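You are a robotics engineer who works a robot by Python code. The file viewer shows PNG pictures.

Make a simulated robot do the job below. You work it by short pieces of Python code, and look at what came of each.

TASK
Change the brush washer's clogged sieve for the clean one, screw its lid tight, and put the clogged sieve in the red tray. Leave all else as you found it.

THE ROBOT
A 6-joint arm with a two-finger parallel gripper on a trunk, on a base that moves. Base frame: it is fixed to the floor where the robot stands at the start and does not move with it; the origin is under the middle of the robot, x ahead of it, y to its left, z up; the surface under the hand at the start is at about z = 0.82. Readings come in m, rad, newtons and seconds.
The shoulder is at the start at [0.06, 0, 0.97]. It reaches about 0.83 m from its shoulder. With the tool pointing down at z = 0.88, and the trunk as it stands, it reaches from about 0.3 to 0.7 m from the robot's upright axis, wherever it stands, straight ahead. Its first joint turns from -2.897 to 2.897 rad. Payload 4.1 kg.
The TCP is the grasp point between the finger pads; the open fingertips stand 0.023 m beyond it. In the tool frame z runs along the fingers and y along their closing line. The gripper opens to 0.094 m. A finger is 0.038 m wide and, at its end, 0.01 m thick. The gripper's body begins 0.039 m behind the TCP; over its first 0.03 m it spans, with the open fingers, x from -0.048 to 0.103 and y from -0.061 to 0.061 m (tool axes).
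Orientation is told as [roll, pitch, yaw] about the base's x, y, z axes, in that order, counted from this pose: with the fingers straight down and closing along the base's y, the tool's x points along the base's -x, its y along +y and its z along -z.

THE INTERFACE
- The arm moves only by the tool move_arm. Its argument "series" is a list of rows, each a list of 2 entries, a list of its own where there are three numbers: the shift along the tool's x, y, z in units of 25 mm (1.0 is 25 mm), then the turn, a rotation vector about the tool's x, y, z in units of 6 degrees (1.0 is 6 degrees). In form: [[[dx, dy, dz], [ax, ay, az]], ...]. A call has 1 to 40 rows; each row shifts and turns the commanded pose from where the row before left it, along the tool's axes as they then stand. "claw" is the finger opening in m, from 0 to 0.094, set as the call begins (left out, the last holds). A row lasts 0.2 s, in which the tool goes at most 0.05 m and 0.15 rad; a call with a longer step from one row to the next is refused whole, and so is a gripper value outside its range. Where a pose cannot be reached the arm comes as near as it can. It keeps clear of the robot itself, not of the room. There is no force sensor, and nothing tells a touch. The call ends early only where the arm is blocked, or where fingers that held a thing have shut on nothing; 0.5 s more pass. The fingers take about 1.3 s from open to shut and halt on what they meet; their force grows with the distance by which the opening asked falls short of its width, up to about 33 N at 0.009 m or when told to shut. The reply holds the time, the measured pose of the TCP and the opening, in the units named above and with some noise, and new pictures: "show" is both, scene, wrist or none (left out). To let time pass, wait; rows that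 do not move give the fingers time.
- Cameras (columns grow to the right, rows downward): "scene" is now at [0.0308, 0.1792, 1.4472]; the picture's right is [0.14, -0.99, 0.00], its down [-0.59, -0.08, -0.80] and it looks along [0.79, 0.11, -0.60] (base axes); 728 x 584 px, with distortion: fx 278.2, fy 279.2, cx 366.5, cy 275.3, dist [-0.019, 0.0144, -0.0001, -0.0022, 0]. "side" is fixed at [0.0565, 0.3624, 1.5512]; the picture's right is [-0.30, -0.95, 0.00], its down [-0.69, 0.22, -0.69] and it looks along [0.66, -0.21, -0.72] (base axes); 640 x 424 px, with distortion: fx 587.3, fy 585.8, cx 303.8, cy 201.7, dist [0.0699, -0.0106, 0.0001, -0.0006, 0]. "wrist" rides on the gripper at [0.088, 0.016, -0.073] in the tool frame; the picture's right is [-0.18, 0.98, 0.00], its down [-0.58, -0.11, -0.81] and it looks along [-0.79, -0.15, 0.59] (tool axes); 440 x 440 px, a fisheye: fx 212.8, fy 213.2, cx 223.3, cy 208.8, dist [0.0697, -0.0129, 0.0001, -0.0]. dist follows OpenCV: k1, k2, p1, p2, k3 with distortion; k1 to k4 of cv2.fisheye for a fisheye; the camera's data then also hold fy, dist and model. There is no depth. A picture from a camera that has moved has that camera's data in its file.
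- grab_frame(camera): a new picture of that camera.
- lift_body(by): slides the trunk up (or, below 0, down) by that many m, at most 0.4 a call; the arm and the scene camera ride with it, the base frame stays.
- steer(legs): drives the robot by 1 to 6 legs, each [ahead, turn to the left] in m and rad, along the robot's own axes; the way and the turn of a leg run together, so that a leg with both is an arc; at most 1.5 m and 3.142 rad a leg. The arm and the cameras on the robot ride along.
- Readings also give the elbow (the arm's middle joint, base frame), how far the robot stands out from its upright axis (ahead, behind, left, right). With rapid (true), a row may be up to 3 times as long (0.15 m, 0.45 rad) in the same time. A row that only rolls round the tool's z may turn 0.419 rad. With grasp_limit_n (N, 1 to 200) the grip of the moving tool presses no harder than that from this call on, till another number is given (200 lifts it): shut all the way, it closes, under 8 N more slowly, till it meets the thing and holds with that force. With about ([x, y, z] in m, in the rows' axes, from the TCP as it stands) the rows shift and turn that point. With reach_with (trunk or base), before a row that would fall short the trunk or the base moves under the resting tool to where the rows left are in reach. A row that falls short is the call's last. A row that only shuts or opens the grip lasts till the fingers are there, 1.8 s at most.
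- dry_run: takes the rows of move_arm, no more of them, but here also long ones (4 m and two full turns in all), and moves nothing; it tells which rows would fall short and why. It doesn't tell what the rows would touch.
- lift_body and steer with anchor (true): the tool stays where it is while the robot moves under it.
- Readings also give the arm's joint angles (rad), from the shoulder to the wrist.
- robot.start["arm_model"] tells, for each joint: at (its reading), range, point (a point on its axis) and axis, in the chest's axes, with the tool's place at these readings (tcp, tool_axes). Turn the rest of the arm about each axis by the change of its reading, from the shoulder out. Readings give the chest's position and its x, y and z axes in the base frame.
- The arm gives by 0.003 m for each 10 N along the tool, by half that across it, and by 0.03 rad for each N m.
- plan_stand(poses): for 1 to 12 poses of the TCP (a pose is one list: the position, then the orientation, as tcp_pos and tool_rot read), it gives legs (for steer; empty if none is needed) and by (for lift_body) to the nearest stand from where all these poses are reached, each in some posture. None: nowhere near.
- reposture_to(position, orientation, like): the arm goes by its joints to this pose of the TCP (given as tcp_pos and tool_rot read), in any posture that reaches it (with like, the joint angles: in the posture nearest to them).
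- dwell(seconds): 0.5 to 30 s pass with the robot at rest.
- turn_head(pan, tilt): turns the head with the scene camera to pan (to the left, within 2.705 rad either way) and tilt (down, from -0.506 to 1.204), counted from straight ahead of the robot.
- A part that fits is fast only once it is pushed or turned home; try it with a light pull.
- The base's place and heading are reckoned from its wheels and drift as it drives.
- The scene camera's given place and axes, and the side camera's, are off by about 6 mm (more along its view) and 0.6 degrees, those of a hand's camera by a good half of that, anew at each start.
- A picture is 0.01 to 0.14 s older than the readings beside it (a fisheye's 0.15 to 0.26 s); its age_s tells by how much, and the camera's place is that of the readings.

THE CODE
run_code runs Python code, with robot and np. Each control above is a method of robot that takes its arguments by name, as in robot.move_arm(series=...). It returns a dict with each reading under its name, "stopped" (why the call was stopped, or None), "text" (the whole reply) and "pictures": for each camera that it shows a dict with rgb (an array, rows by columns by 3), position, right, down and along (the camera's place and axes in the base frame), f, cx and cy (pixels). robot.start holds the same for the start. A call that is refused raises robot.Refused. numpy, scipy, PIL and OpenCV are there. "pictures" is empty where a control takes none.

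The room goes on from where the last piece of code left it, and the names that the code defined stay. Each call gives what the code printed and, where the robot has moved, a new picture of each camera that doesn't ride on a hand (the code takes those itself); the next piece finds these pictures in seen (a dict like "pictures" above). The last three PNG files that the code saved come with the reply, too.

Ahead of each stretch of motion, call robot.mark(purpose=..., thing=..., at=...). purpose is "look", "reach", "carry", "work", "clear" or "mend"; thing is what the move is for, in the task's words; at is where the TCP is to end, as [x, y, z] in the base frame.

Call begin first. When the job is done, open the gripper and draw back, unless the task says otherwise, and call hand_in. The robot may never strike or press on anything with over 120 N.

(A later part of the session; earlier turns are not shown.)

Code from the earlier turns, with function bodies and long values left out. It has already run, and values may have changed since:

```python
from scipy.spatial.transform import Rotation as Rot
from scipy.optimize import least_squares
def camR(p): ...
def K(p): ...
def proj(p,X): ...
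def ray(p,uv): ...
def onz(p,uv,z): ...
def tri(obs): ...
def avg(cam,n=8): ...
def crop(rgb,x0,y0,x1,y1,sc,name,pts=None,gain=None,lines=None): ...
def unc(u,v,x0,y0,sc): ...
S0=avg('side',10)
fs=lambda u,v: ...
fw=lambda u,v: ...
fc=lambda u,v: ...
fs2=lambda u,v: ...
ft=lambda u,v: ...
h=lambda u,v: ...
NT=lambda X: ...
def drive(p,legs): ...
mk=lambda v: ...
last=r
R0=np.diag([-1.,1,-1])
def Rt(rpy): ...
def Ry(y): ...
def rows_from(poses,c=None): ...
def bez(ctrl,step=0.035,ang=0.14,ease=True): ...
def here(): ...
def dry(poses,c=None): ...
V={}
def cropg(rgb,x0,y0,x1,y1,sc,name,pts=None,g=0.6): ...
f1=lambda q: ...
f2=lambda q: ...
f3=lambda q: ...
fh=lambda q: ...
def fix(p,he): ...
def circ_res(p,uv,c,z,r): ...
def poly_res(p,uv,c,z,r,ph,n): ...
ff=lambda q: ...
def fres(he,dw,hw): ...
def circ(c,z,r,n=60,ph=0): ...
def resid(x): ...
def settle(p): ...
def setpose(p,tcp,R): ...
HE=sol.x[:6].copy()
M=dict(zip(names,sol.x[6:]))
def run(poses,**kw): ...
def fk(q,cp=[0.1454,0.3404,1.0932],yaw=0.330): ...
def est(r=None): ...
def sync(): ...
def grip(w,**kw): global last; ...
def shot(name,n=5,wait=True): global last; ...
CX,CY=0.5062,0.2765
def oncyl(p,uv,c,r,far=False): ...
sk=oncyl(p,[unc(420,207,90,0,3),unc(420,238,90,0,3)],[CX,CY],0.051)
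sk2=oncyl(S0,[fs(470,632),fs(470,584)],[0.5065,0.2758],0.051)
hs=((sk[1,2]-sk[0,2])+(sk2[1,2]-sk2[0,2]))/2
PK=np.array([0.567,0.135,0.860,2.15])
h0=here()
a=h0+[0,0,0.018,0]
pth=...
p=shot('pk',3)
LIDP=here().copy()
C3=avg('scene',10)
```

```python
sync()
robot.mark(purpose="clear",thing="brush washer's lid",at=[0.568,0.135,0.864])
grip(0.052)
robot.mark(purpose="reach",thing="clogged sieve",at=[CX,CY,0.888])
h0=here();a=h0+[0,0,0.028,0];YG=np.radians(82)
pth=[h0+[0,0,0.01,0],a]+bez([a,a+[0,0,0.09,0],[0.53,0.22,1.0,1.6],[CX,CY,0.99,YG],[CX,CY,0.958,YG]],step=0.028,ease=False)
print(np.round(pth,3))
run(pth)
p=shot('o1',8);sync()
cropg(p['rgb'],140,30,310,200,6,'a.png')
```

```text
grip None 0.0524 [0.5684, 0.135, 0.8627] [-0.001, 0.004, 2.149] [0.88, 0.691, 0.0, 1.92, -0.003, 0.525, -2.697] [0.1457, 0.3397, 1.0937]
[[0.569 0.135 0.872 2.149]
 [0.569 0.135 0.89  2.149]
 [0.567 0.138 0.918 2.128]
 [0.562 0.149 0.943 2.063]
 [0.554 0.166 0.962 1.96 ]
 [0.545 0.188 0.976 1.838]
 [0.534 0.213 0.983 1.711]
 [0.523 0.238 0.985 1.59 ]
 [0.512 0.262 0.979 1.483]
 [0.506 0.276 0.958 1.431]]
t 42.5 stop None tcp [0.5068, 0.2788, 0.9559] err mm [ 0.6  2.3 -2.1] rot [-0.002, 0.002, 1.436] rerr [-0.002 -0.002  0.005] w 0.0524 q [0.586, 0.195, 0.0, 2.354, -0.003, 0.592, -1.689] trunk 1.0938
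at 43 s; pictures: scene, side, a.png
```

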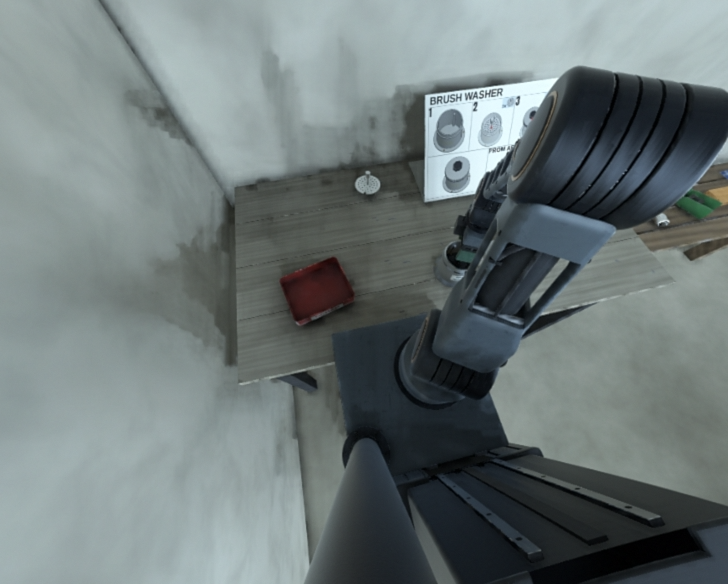

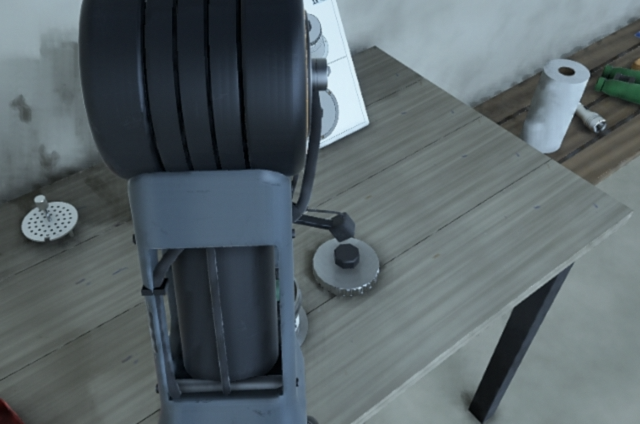

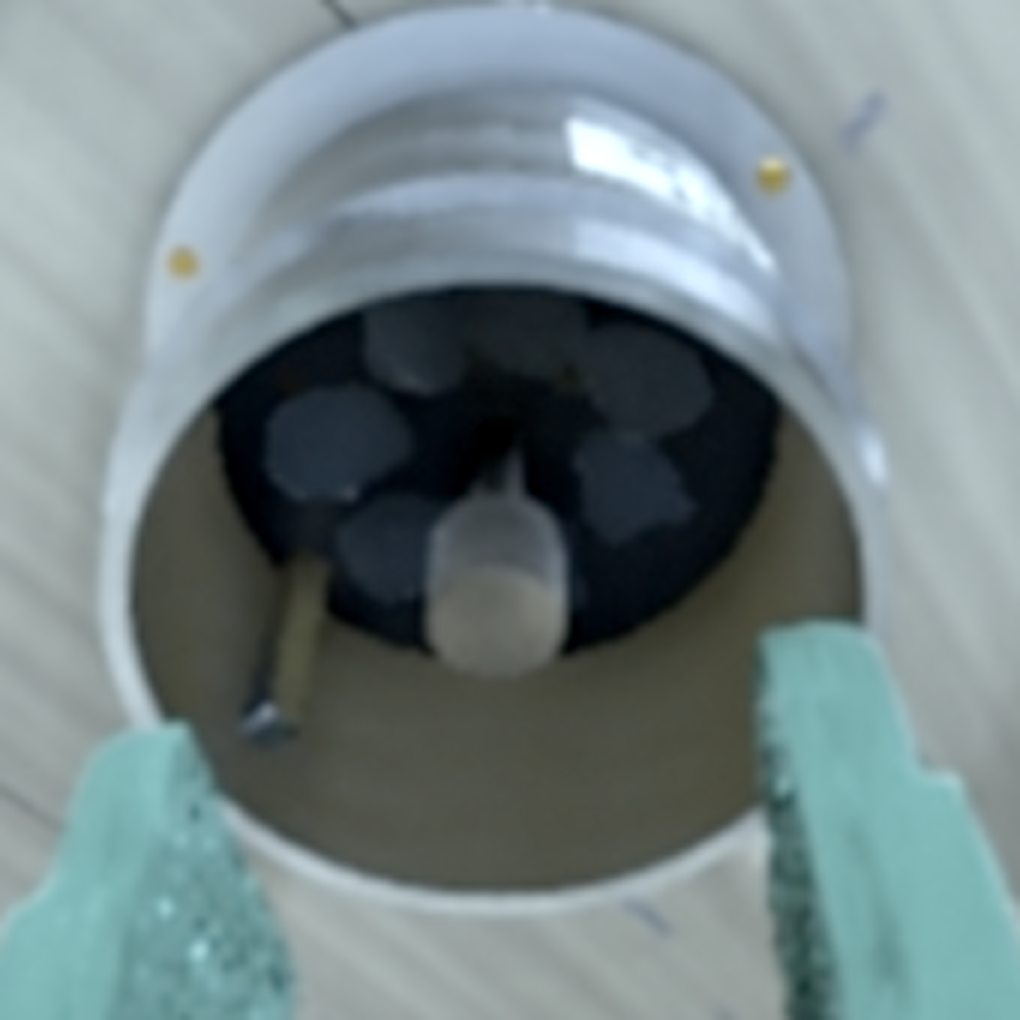

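```python
fo=lambda q:unc(*q,140,30,6)
rimE=[fo(q) for q in [(500,284),(400,294),(300,333),(210,404),(150,500),(131,600),(150,700),(260,822),(380,877),(500,892),(620,876),(720,835),(862,600),(842,500),(780,405),(700,338),(600,295)]]
fl=[fo(q) for q in [(146,330),(160,240),(215,145),(300,65),(400,17),(600,15),(700,62),(790,150),(840,240),(852,330)]]
sc_=[fo((183,263)),fo((772,175))]
kn=[fo(q) for q in [(425,620),(445,660),(495,678),(545,660),(567,620),(545,582),(497,565),(447,582)]]
knb=[fo(q) for q in [(440,522),(470,495),(497,490),(528,497),(555,522)]]
dsk=[fo(q) for q in [(218,420),(235,500),(270,560),(350,620),(410,648),(580,650),(680,595),(745,515),(778,420)]]
p=fix(V['o1'],HE)
def rs(x):
    c=x[:2];return np.r_[circ_res(p,rimE,c,x[2],x[3]),circ_res(p,fl,c,M['zt']+.003,M['rf']),poly_res(p,sc_,c,M['zt']+.004,M['rs'],x[4],3),circ_res(p,kn,c,x[5],x[6]),circ_res(p,knb,c,x[7],x[6]),circ_res(p,dsk,c,x[8],x[9])]
so=least_squares(rs,[CX,CY,0.904,0.043,M['phs'],0.888,0.008,0.87,0.845,0.042],x_scale=0.01);print(so.x.round(4),np.sqrt(np.mean(so.fun**2)),np.degrees(so.x[4]))
c=so.x[:2]
for q,rr in (((258,728),0.040),((270,742),0.043),((290,555),0.038),((328,565),0.038),((275,705),0.038),((303,715),0.038)):
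    X=oncyl(p,[fo(q)],c,rr,far=True)[0];print(q,np.degrees(np.arctan2(X[1]-c[1],X[0]-c[0])).round(1),X[2].round(4))
print(V['o1']['tcp'])
# clean sieve from side camera
ed=[fs2(*q) for q in [(192,460),(215,390),(290,315),(470,241),(560,241),(650,275),(702,360),(675,440),(600,512),(500,568),(350,594),(260,565),(205,510)]]
s2=least_squares(lambda x:circ_res(S0,ed,x[:2],0.843,x[2]),[0.786,0.56,0.04],x_scale=0.01);print(s2.x,s2.fun.round(1))
X=onz(S0,[fs2(404,592),fs2(402,568),fs2(447,560),fs2(450,582)],0.843)[:,:2]-s2.x[:2];print(np.degrees(np.arctan2(X[:,1],X[:,0])),np.linalg.norm(X,axis=1))
cropg(V['o1']['rgb'],165,105,215,165,16,'a.png')
cropg(S0['rgb'],10,185,90,255,12,'b.png',g=1)
```

```text
[0.5061 0.277  0.9043 0.0425 3.4844 0.9007 0.0082 0.8826 0.8489 0.0417] 0.38604048888674936 199.64112994179135
(258, 728) 16.0 0.891
(270, 742) 22.3 0.8872
(290, 555) 11.6 0.851
(328, 565) 23.7 0.8437
(275, 705) 16.7 0.8868
(303, 715) 24.4 0.8841
[0.50650332 0.278955   0.95679714]
[0.78332593 0.55879341 0.04196886] [-0.1 -0.1  0.2 -0.1  0.   0.1 -0.3  0.   0.5  0.1 -0.5  0.1  0.2]
[169.2615705  167.21910603 178.51662294 179.24523439] [0.0426472  0.03707783 0.03660101 0.04192478]
at 43 s; pictures: a.png, b.png
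```

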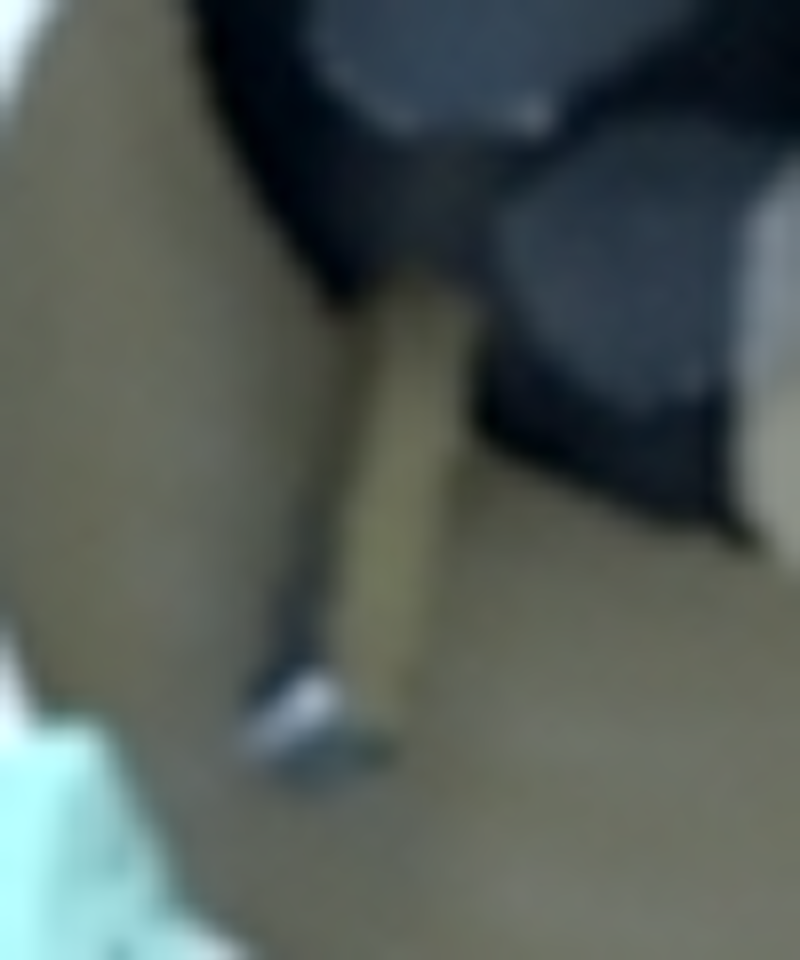

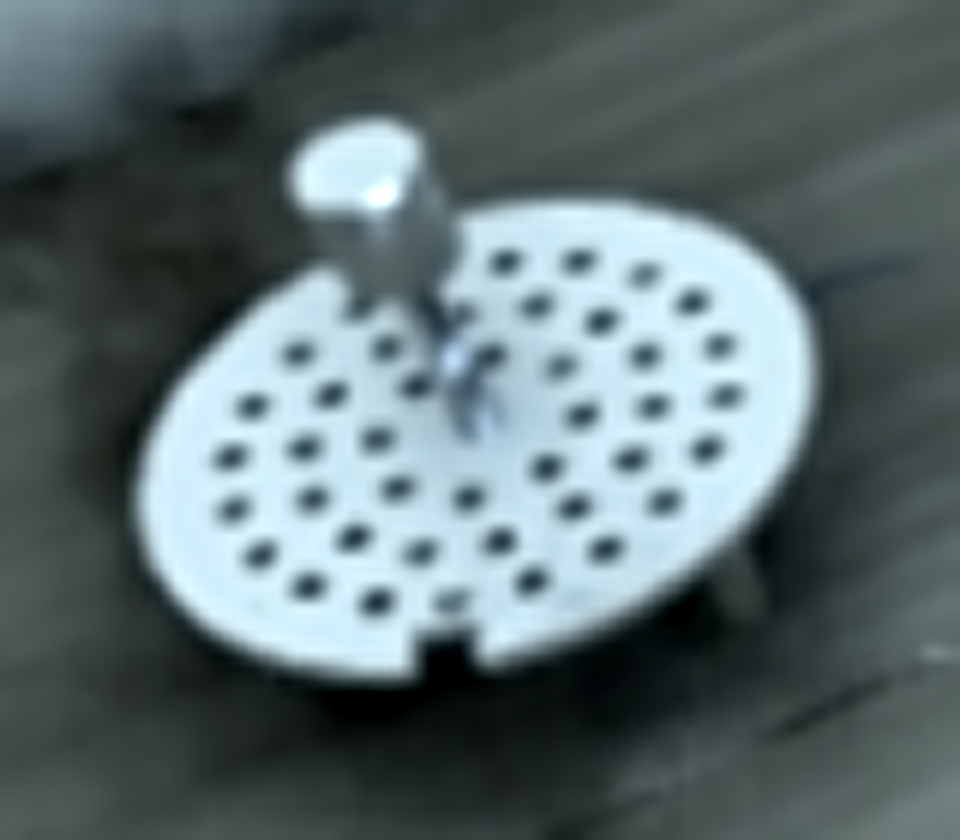

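```python
CX,CY=0.5061,0.2767
RIM=so.x.copy()
for a_,b_ in (((590,171),(335,256)),((774,128),(280,279))):
    print(tri([(fix(V['w1'],HE),fh(a_)),(C3,b_)]))
T4=onz(C3,[[280,279],[335,256],[354,295],[297,323]],0.85);print(T4,T4.mean(0))
print(onz(fix(V['w1'],HE),[fh((590,171)),fh((774,128)),fh((532,8))],0.85))
sync();h0=here()
run(bez([h0,[CX,CY,0.935,YG],[CX,CY,0.902,YG]],step=0.012),claw=0.030)
p=shot('o2',4);sync();print(here())
cropg(p['rgb'],90,50,360,260,4,'a.png')
```

```text
(array([0.49248992, 0.62643002, 0.84478234]), [np.float64(0.003953120892205814), np.float64(0.003953120892205757)])
(array([0.40108894, 0.76371558, 0.84858978]), [np.float64(0.0011364101156605395), np.float64(0.0011364101156604177)])
[[0.40142557 0.76405478 0.85      ]
 [0.4925227  0.62861106 0.85      ]
 [0.38119772 0.55703737 0.85      ]
 [0.2869073  0.68819146 0.85      ]] [0.39051332 0.65947367 0.85      ]
[[0.48824714 0.6208131  0.85      ]
 [0.40028261 0.76141711 0.85      ]
 [0.37964169 0.54672615 0.85      ]]
t 44.5 stop None tcp [0.5045, 0.2745, 0.9021] err mm [-1.6 -2.2  0.1] rot [0.003, -0.002, 1.432] rerr [0.002 0.003 0.001] w 0.0295 q [0.606, 0.363, 0.0, 2.36, 0.009, 0.421, -1.716] trunk 1.0937
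[0.50464864 0.27465183 0.90239406 1.43191804]
at 45 s; pictures: scene, side, a.png
```

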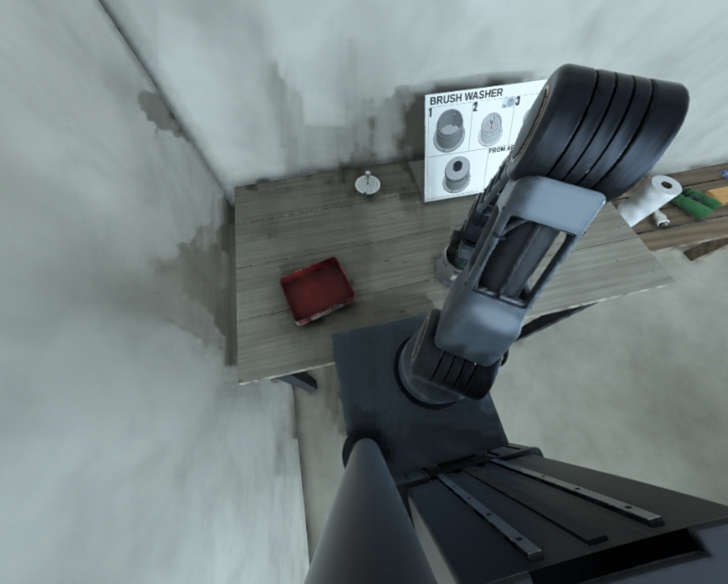

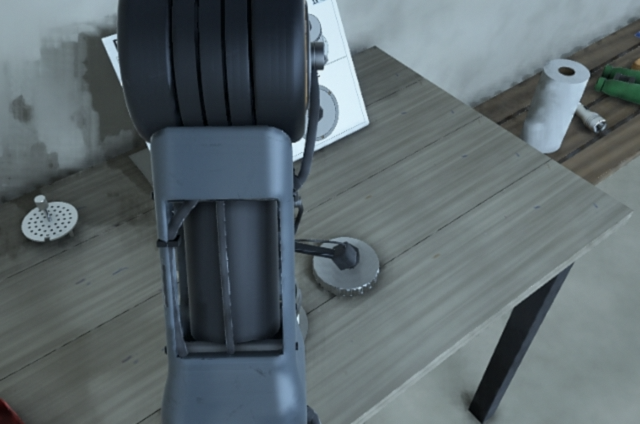

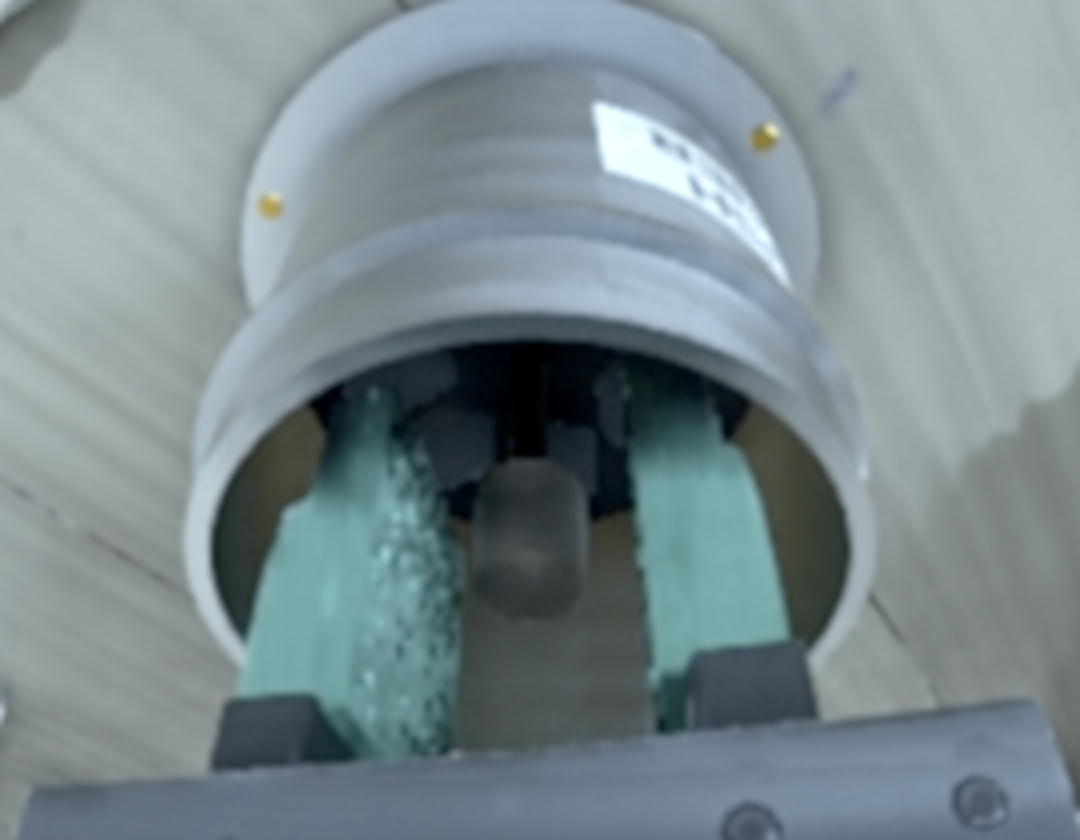

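```python
r=robot.dry_run(series=[[[0,0,-4],[0,0,0]],[[0,-40,0],[0,0,0]]]);print({k:v for k,v in r.items() if k!='pictures'})
```

```text
{'stopped': None, 'text': 'would fall short: row 2 (row 2: the arm is stretched; short by 0.667 m and 0.0 rad; no clear posture reaches the last pose from here; with reach_with the robot looks for a place from which the rows are in reach)', 'would fall short': 'row 2 (row 2: the arm is stretched; short by 0.667 m and 0.0 rad; no clear posture reaches the last pose from here; with reach_with the robot looks for a place from which the rows are in reach)'}
at 45 s; pictures: scene, side
```

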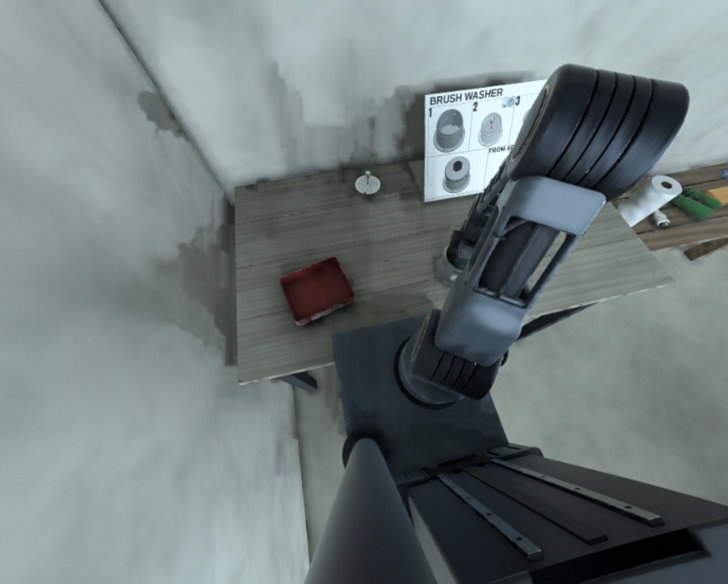

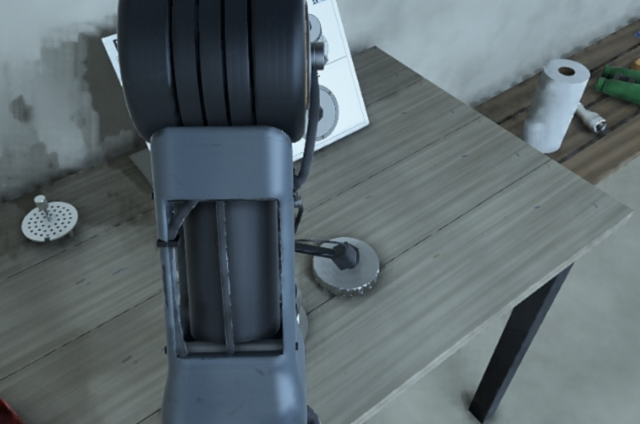

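```python
tgt=np.array([CX-0.0003,CY-0.0005,0.902,YG])
run([tgt]*6,claw=0.0,grasp_limit_n=18)
p=shot('o3',3,wait=False)
if last['gripper_width']>0.010:
    robot.mark(purpose="carry",thing="clogged sieve",at=[0.391,0.657,0.90])
    run(bez([tgt,tgt+[0,0,0.098,0]],step=0.011))
    p=shot('o4',3,wait=False)
cropg(np.hstack([V['o3']['rgb'][:260,90:370],p['rgb'][:260,90:370]]),0,0,560,260,3,'a.png')
```

```text
t 46.3 stop None tcp [0.5065, 0.2773, 0.901] err mm [ 0.7  1.1 -1. ] rot [0.0, 0.003, 1.433] rerr [-0.003  0.     0.002] w 0.0154 q [0.593, 0.368, 0.0, 2.358, -0.007, 0.417, -1.691] trunk 1.0937
t 48.7 stop None tcp [0.5059, 0.276, 1.0001] err mm [ 0.1 -0.2  0.1] rot [0.0, 0.003, 1.433] rerr [-0.003  0.     0.002] w 0.0153 q [0.597, 0.08, 0.0, 2.323, -0.003, 0.74, -1.696] trunk 1.0937
at 49 s; pictures: scene, side, a.png
```

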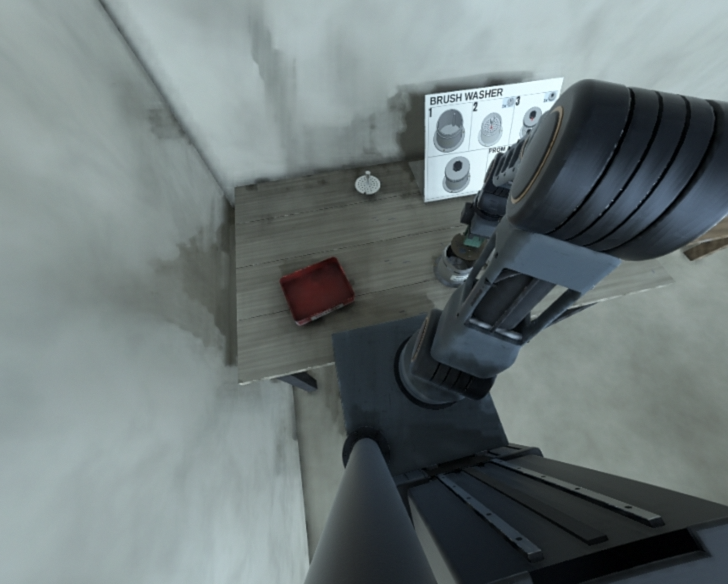

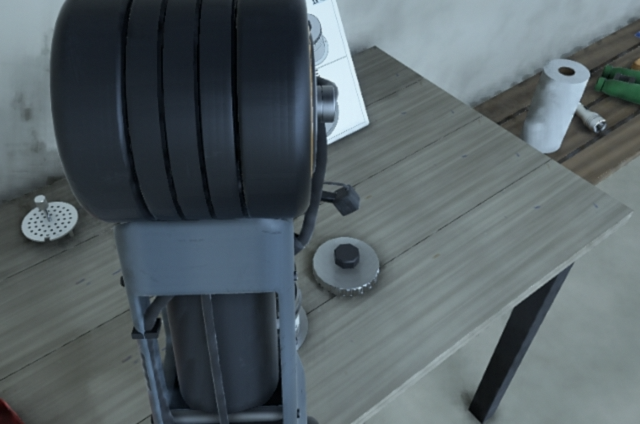

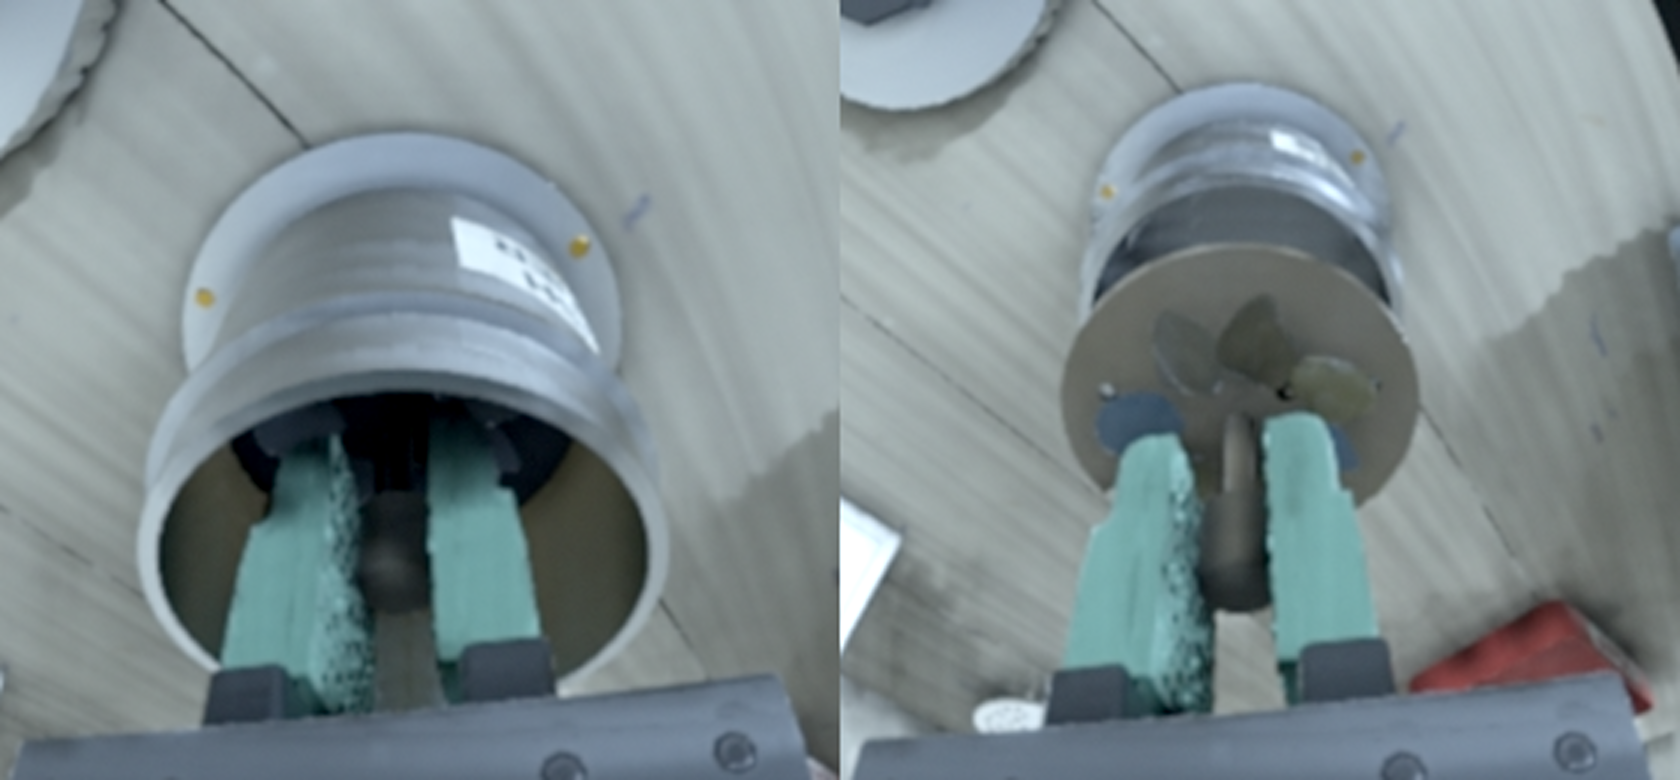

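```python
TR=np.array([0.391,0.657,0.8975,np.radians(72)])
h0=here()
pth=bez([h0,[0.53,0.42,1.03,YG],[0.43,0.62,1.02,TR[3]],[TR[0],TR[1],1.0,TR[3]],TR+[0,0,0.022,0]],step=0.035)+[TR+[0,0,0.010,0],TR+[0,0,0.003,0],TR]
print(np.round(pth,3));dry(pth)
run(pth)
p=shot('t1',3)
cropg(p['rgb'],0,0,440,440,2,'a.png')
S1=avg('side',10);cropg(S1['rgb'],210,250,330,370,8,'b.png',g=0.8)
```

```text
[[0.508 0.292 1.003 1.43 ]
 [0.509 0.324 1.008 1.425]
 [0.507 0.357 1.012 1.416]
 [0.503 0.389 1.015 1.404]
 [0.496 0.421 1.016 1.389]
 [0.488 0.452 1.017 1.374]
 [0.478 0.483 1.017 1.357]
 [0.467 0.514 1.015 1.339]
 [0.455 0.544 1.012 1.321]
 [0.441 0.573 1.008 1.303]
 [0.427 0.601 1.    1.286]
 [0.412 0.627 0.987 1.271]
 [0.399 0.648 0.966 1.26 ]
 [0.392 0.656 0.936 1.257]
 [0.391 0.657 0.92  1.257]
 [0.391 0.657 0.908 1.257]
 [0.391 0.657 0.9   1.257]
 [0.391 0.657 0.898 1.257]]
every row is in reach
t 52.8 stop None tcp [0.3908, 0.6577, 0.8989] err mm [-0.2  0.7  1.4] rot [-0.001, -0.004, 1.262] rerr [ 0.004 -0.002  0.005] w 0.0153 q [-0.677, 0.443, 0.0, 2.229, 0.0, 0.466, -0.255] trunk 1.0938
at 53 s; pictures: scene, side, a.png, b.png
```

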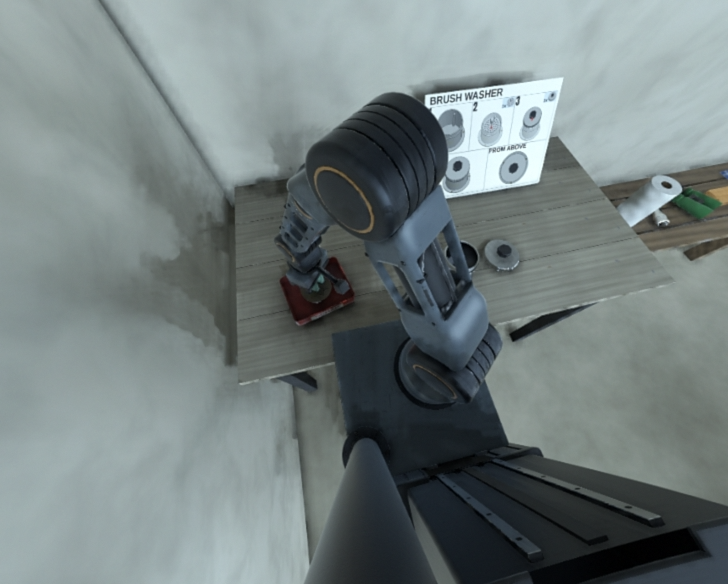

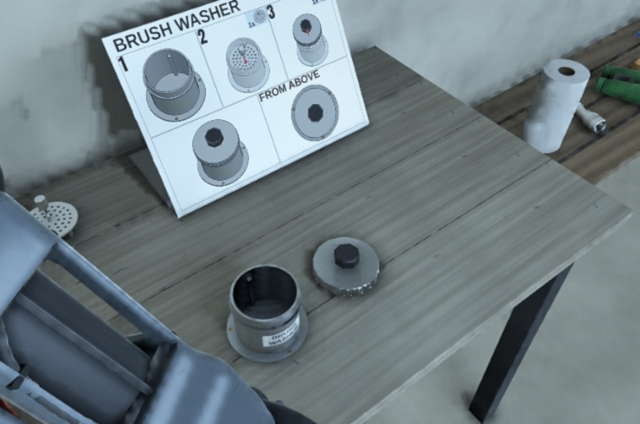

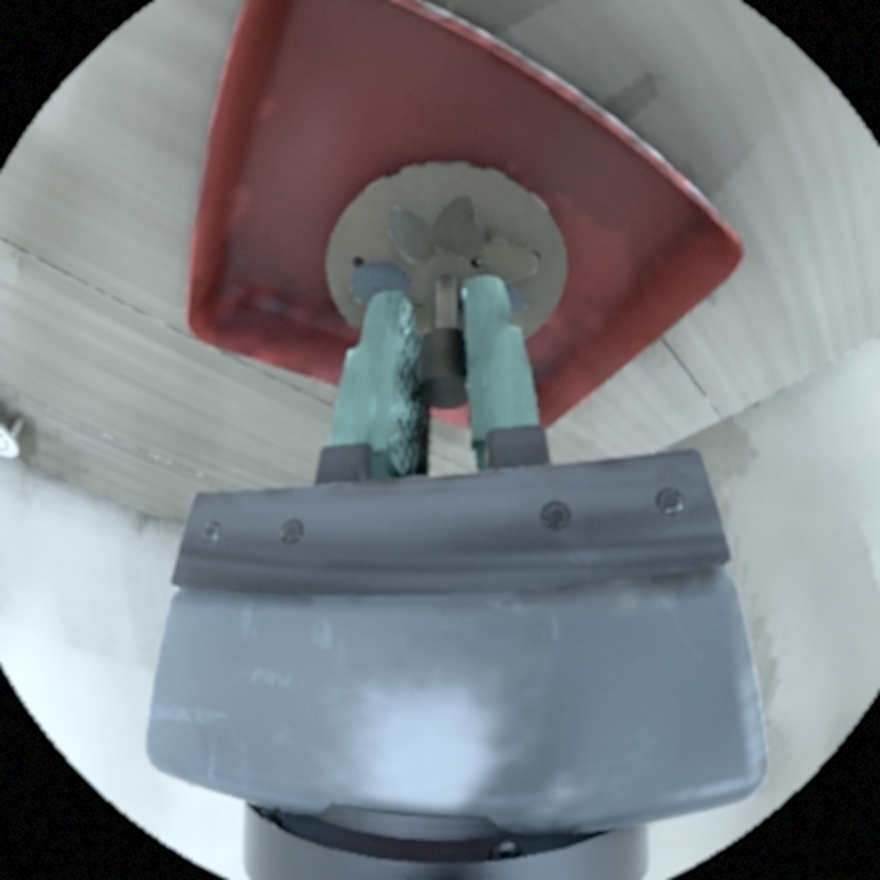

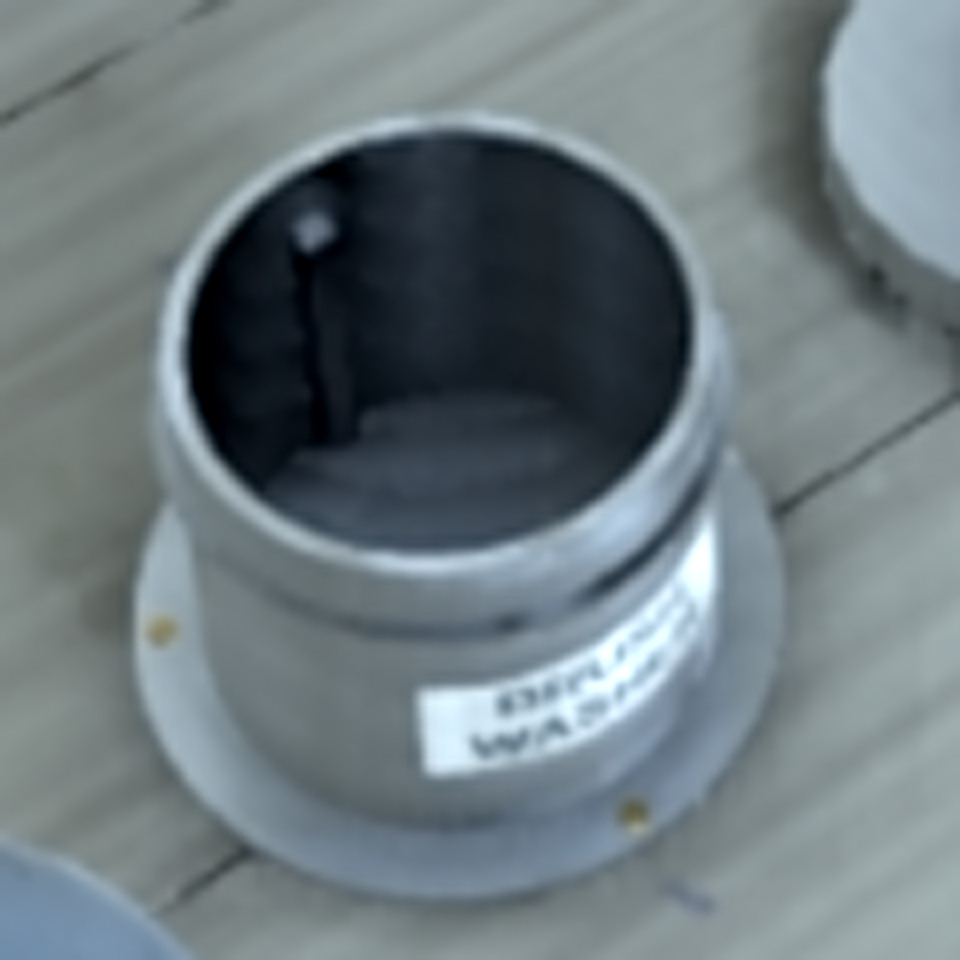

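```python
def grip(w,**kw):
    global last
    last=robot.move_arm(series=[[[0,0,0],[0,0,0]]],claw=w,**kw);print('grip',last['stopped'],last['gripper_width'],last['tcp_pos'],last['tool_rot'],last['joint angles'],last['chest position'])
robot.mark(purpose="clear",thing="clogged sieve",at=TR[:3].tolist())
grip(0.036)
shot('t2',3,wait=False)
YS=np.radians(68)
robot.mark(purpose="reach",thing="clean sieve",at=[0.785,0.560,0.897])
h0=here();a=h0+[0,0,0.028,0]
pth=[h0+[0,0,0.01,0],a]+bez([a,a+[0,0,0.06,0],[0.62,0.60,1.0,YS],[0.785,0.560,1.0,YS],[0.785,0.560,0.957,YS]],step=0.038,ease=False)+[np.array([0.785,0.560,0.945,YS])]
dry(pth);run(pth)
p=shot('c1',8);print(p['tcp'])
cropg(p['rgb'],150,50,300,200,7,'a.png',g=1)
```

```text
grip None 0.0361 [0.3909, 0.6582, 0.8973] [0.001, -0.002, 1.262] [-0.677, 0.445, 0.0, 2.229, 0.0, 0.466, -0.255] [0.1457, 0.3399, 1.0937]
every row is in reach
t 57.5 stop None tcp [0.7867, 0.5606, 0.9452] err mm [1.7 0.6 0.2] rot [0.001, 0.0, 1.191] rerr [0.    0.001 0.004] w 0.0361 q [0.0, 1.065, 0.0, 0.881, 0.002, 1.196, -0.86] trunk 1.0937
[0.78599138 0.56098241 0.94600194]
at 58 s; pictures: scene, side, a.png
```

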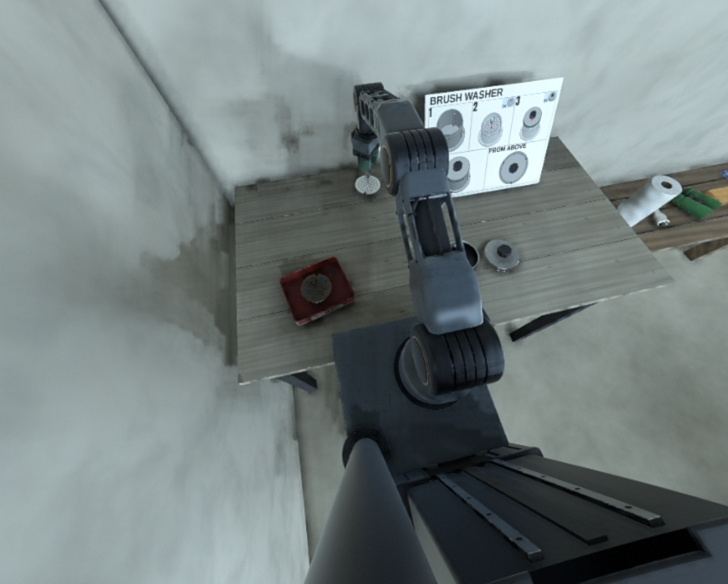

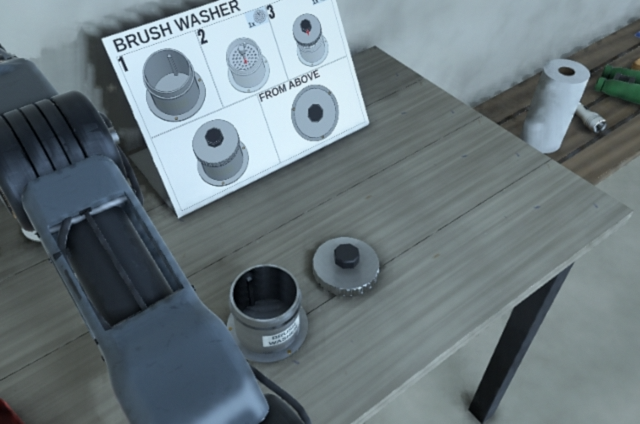

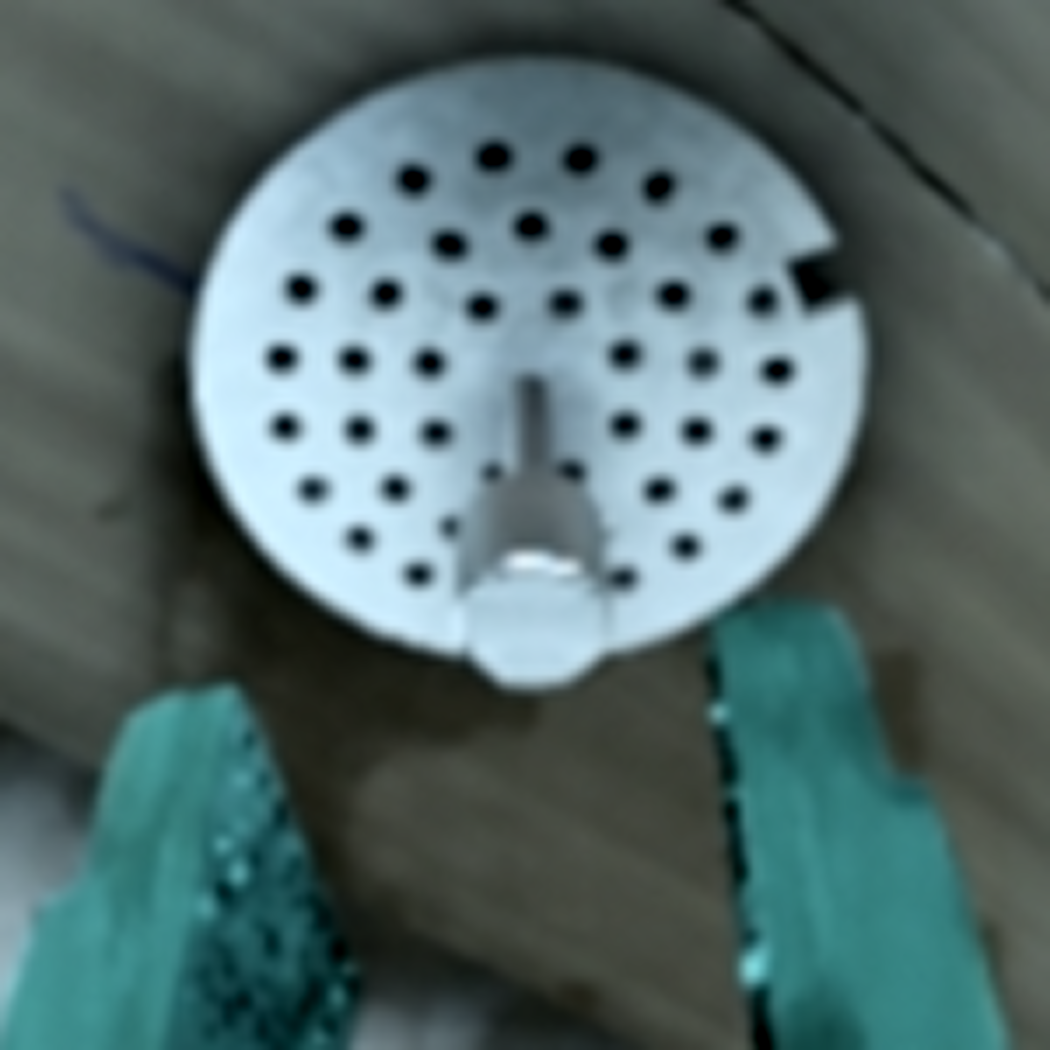

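```python
from scipy.ndimage import map_coordinates,gaussian_filter
fc1=lambda q:unc(*q,150,50,7)
def blob(g,uv,r=2.6):
    uv=np.array(uv,float)
    for i in range(6):
        yy,xx=np.mgrid[-r:r+.01:r/6,-r:r+.01:r/6];v=map_coordinates(g,[uv[1]+yy,uv[0]+xx],order=1);m=np.hypot(xx,yy)<=r
        w=np.clip(np.percentile(v[m],75)-v,0,None)*m;uv=uv+[(w*xx).sum()/w.sum(),(w*yy).sum()/w.sum()]
    return uv
g=V['c1']['rgb'].mean(2)
ring=[[(762,300),(721,237),(658,186),(580,159),(493,157),(413,180),(346,227),(301,289),(281,358),(285,427),(312,489),(360,538),(418,573),(622,578),(685,546),(733,498),(765,438),(777,370)],
[(674,295),(611,245),(531,226),(449,245),(386,294),(353,360),(359,429),(394,488),(659,490),(696,431),(702,362)],
[(625,354),(565,303),(482,306),(429,363),(435,433),(625,425)]]
ring=[[blob(g,fc1(q)) for q in r_] for r_ in ring]
p=fix(V['c1'],HE);ZD=0.8445
def edge_pts(p,g,c,z,r,angs,span=2.5,sign=None):
    out=[]
    for a in angs:
        u=np.array([np.cos(a),np.sin(a),0]);A=np.r_[c,z]+u*r;q=proj(p,[A,A+1e-4*np.array([-u[1],u[0],0]),A+1e-4*u]);t_=q[1]-q[0];n=np.array([t_[1],-t_[0]]);n/=np.linalg.norm(n);n*=np.sign(n@(q[2]-q[0]))
        s_=np.arange(-span,span+.01,.1);v=map_coordinates(g,[q[0,1]+s_*n[1],q[0,0]+s_*n[0]],order=3);d=np.gradient(v);d=abs(d) if sign is None else d*sign
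        i=d.argmax()
        if 0<i<len(s_)-1: out.append(q[0]+s_[i]*n)
    return np.array(out)
for r_ in ring:
    s2=least_squares(lambda x:circ_res(p,r_,x[:2],ZD,x[2]),[0.786,0.56,0.03],x_scale=0.01);X=onz(p,r_,ZD)[:,:2]-s2.x[:2];print(s2.x.round(4),np.degrees(np.arctan2(X[:,1],X[:,0])).round(1),s2.fun.std().round(2))
c=s2.x[:2]
E=edge_pts(p,g,c,ZD,0.0415,np.radians(np.r_[190:400:6,95:160:6]),span=4,sign=-1)
s3=least_squares(lambda x:circ_res(p,E,x[:2],ZD,x[2]),[0.786,0.56,0.04],x_scale=0.01);print(s3.x,s3.fun.std())
X=onz(p,[fc1(q) for q in[(838,243),(785,262),(805,318),(862,300)]],ZD)[:,:2]-s3.x[:2];print(np.degrees(np.arctan2(X[:,1],X[:,0]))%360,np.linalg.norm(X,axis=1))
kt=[fc1(q) for q in[(465,620),(478,665),(530,690),(585,670),(603,625),(535,565)]]
s4=least_squares(lambda x:circ_res(p,kt,s3.x[:2],x[0],x[1]),[0.896,0.008],x_scale=0.01);print(s4.x,s4.fun.round(1))
p1=fix(V['w1'],HE);E1=edge_pts(p1,V['w1']['rgb'].mean(2),s3.x[:2],ZD,0.0415,np.radians(np.r_[190:350:10,50:160:10]),span=3,sign=-1)
s5=least_squares(lambda x:np.r_[circ_res(p,E,x[:2],x[2],x[3]),circ_res(p1,E1,x[:2],x[2],x[3])],[0.786,0.56,ZD,0.04],x_scale=0.01);print(s5.x,s5.fun.std())
```

```text
[0.7837 0.5613 0.0309] [ 172.8 -169.  -150.8 -133.2 -115.   -97.4  -79.2  -61.1  -42.9  -24.9
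   -6.9   11.    28.9   81.7  100.7  118.4  136.6  154.8] 0.11
[0.7836 0.5613 0.0219] [-174.2 -148.3 -122.9  -97.4  -71.3  -45.5  -19.8    5.8  108.3  134.2
  159.8] 0.08
[0.7836 0.5613 0.0129] [ 172.4 -141.9  -97.   -51.8   -6.8  127.4] 0.02
[0.78371574 0.56143121 0.04210302] 0.1990248187070242
[177.97876104 179.00818246 166.21004237 166.93062692] [0.04203724 0.03540084 0.03525642 0.04250066]
[0.89596482 0.00715249] [ 0.5  0.2 -0.5 -0.2  0.3 -0.6]
[0.78417665 0.56212021 0.84259472 0.04254871] 0.3413168943309773
at 58 s; pictures: none, as the robot has not moved
```

```python
tgt=np.array([0.7828,0.5604,0.897,YS])
run(bez([here(),tgt+[0,0,0.02,0],tgt],step=0.013))
e_,_=est();print(e_)
if np.linalg.norm(e_[:2]-[0.7835,0.561])<0.003:
    grip(0.0,grasp_limit_n=18)
p=shot('c2',6);print(p['tcp'])
cropg(p['rgb'],140,60,310,230,6,'a.png',g=1)
```

```text
t 59.2 stop None tcp [0.7838, 0.5618, 0.8959] err mm [ 1.   1.4 -1.1] rot [0.001, 0.0, 1.191] rerr [0.    0.001 0.004] w 0.0361 q [-0.003, 1.129, 0.0, 0.909, 0.002, 1.103, -0.857] trunk 1.0937
fk differs [ 0.4  0.8 -2.3]
[0.7838 0.5618 0.8959]
grip None 0.0149 [0.7837, 0.5618, 0.8961] [-0.001, 0.0, 1.191] [-0.003, 1.129, 0.0, 0.909, 0.0, 1.101, -0.857] [0.1457, 0.3398, 1.0937]
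fk differs [ 0.3  0.8 -2.1]
[0.7837 0.5618 0.8961]
at 61 s; pictures: scene, side, a.png
```

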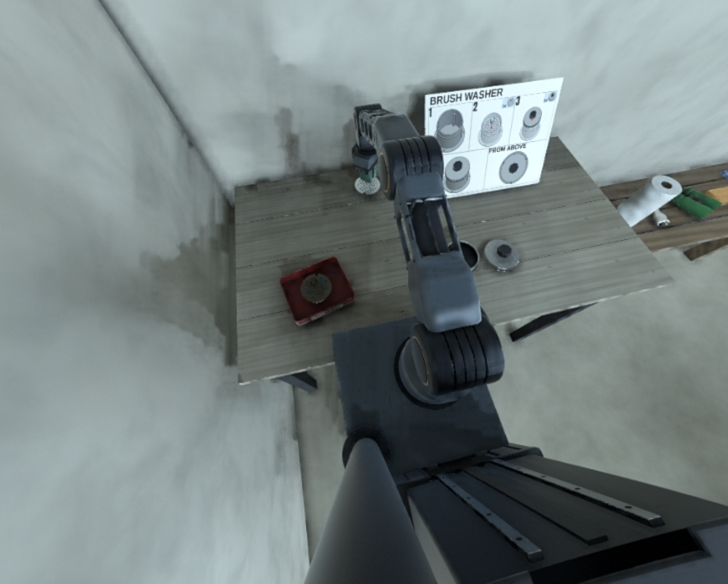

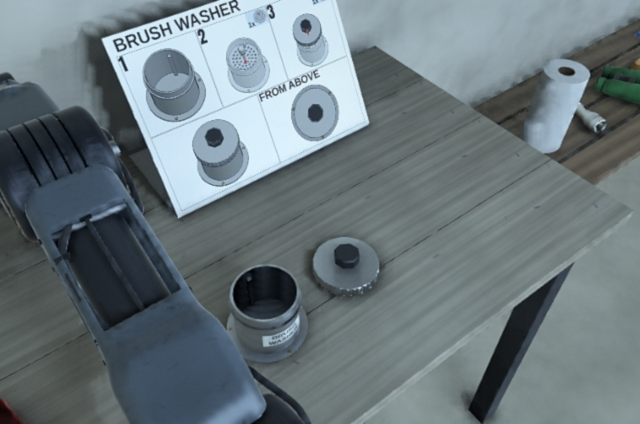

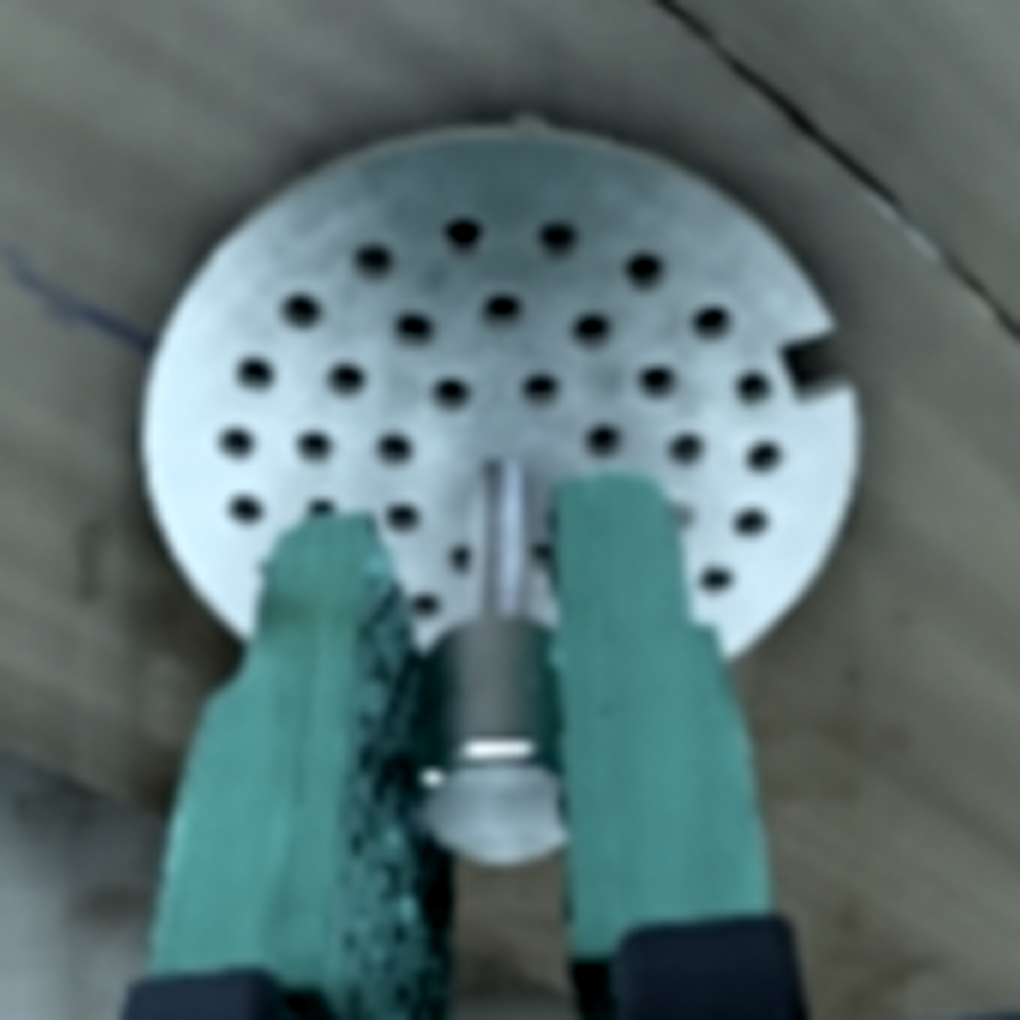

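```python
RR=[0.0305,0.0216,0.01275];NH=[20,14,8]
HOLES=np.array([[r_*np.cos(2*np.pi*i/n),r_*np.sin(2*np.pi*i/n),0] for r_,n,ii in zip(RR,NH,([-3,-2,-1,0,1,2,3,4,5,6,7,8,9],[],[0,1,2,3,4])) for i in ii]+[[RR[1]*np.cos(2*np.pi*(i+.5)/14),RR[1]*np.sin(2*np.pi*(i+.5)/14),0] for i in range(-1,6)])
def sieve_fit(name,guess=None):
    v=V[name];p=fix(v,HE);g=v['rgb'].mean(2)
    yaw=Rot.from_matrix(v['R']@R0).as_euler('xyz')[2]
    x=np.r_[v['tcp']+v['R']@(guess if guess is not None else np.array([0.0003,0,0.0505])),0,0,yaw+np.radians(104.5)]
    W=lambda x,H:x[:3]+H@(Rot.from_rotvec([x[3],x[4],0])*Rot.from_euler('z',x[5])).as_matrix().T
    for it in range(3):
        uv=np.array([blob(g,q,r=4) for q in proj(p,W(x,HOLES))])
        s_=least_squares(lambda x:(proj(p,W(x,HOLES))-uv).ravel(),x,x_scale=0.01,loss='soft_l1',f_scale=0.3);x=s_.x
    print(name,'disc',x[:3].round(4),'tilt deg',np.degrees(x[3:5]).round(2),'notch',np.degrees(x[5]).round(2)%360,'in tool',(v['R'].T@(x[:3]-v['tcp'])).round(4),np.degrees(x[5]-yaw).round(2),'rms',s_.fun.std().round(2))
    return x,v['R'].T@(x[:3]-v['tcp']),x[5]-yaw
xs,offT,dn=sieve_fit('c2')
YI=np.radians(19.6)-dn
assert abs(np.degrees(YI)+85)<4 and np.linalg.norm(offT[:2])<0.003
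o_=Ry(YI)@offT
tgt=np.array([CX-o_[0]-0.0003,CY-o_[1]-0.0003,0.995,YI])
robot.mark(purpose="carry",thing="clean sieve",at=[CX,CY,0.90])
h0=here();a=h0+[0,0,0.008,0]
pth=[a]+bez([a,a+[-0.005,0,0.08,0],[0.62,0.52,1.02,0.2],[0.515,0.30,1.04,YI+0.1],tgt+[0,0,0.01,0]],step=0.035,ang=0.14)+[tgt]
print(np.round(pth,3));dry(pth)
run(pth)
p=shot('i1',8);print(p['tcp'])
xs,offT,dn=sieve_fit('i1',offT)
cropg(p['rgb'],140,20,310,190,6,'a.png',g=1,pts=proj(fix(p,HE),np.r_[circ([CX,CY],RIM[2],RIM[3]),circ([CX,CY],M['zt']+.003,M['rf']),circ([CX,CY],M['zt']+.004,M['rs'],3,RIM[4])]))
```

```text
c2 disc [0.7831 0.5612 0.8457] tilt deg [ 0.96 -0.92] notch 172.38 in tool [0.0008 0.0004 0.0504] 104.2 rms 0.13
[[ 0.783  0.56   0.905  1.187]
 [ 0.779  0.56   0.922  1.17 ]
 [ 0.761  0.553  0.948  1.053]
 [ 0.742  0.544  0.964  0.916]
 [ 0.724  0.533  0.975  0.779]
 [ 0.707  0.522  0.983  0.642]
 [ 0.691  0.51   0.99   0.505]
 [ 0.675  0.498  0.996  0.368]
 [ 0.66   0.485  1.001  0.231]
 [ 0.645  0.471  1.006  0.095]
 [ 0.631  0.457  1.009 -0.042]
 [ 0.617  0.442  1.013 -0.179]
 [ 0.604  0.427  1.015 -0.316]
 [ 0.591  0.412  1.018 -0.453]
 [ 0.578  0.396  1.019 -0.59 ]
 [ 0.566  0.379  1.021 -0.727]
 [ 0.554  0.362  1.021 -0.864]
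 [ 0.543  0.345  1.022 -1.001]
 [ 0.532  0.327  1.021 -1.138]
 [ 0.521  0.308  1.018 -1.275]
 [ 0.511  0.287  1.013 -1.412]
 [ 0.506  0.276  1.005 -1.477]
 [ 0.506  0.276  0.995 -1.477]]
every row is in reach
t 66.3 stop None tcp [0.5054, 0.2776, 0.9939] err mm [-0.1  2.  -1.1] rot [-0.002, -0.002, -1.477] rerr [-0.002  0.002 -0.   ] w 0.0148 q [0.593, 0.094, 0.0, 2.328, -0.003, 0.721, 1.215] trunk 1.0937
[0.50551406 0.27779891 0.99469757]
i1 disc [0.5058 0.2787 0.9448] tilt deg [0.17 0.2 ] notch 19.83 in tool [0.0009 0.0005 0.0499] 104.32 rms 0.14
at 67 s; pictures: scene, side, a.png
```

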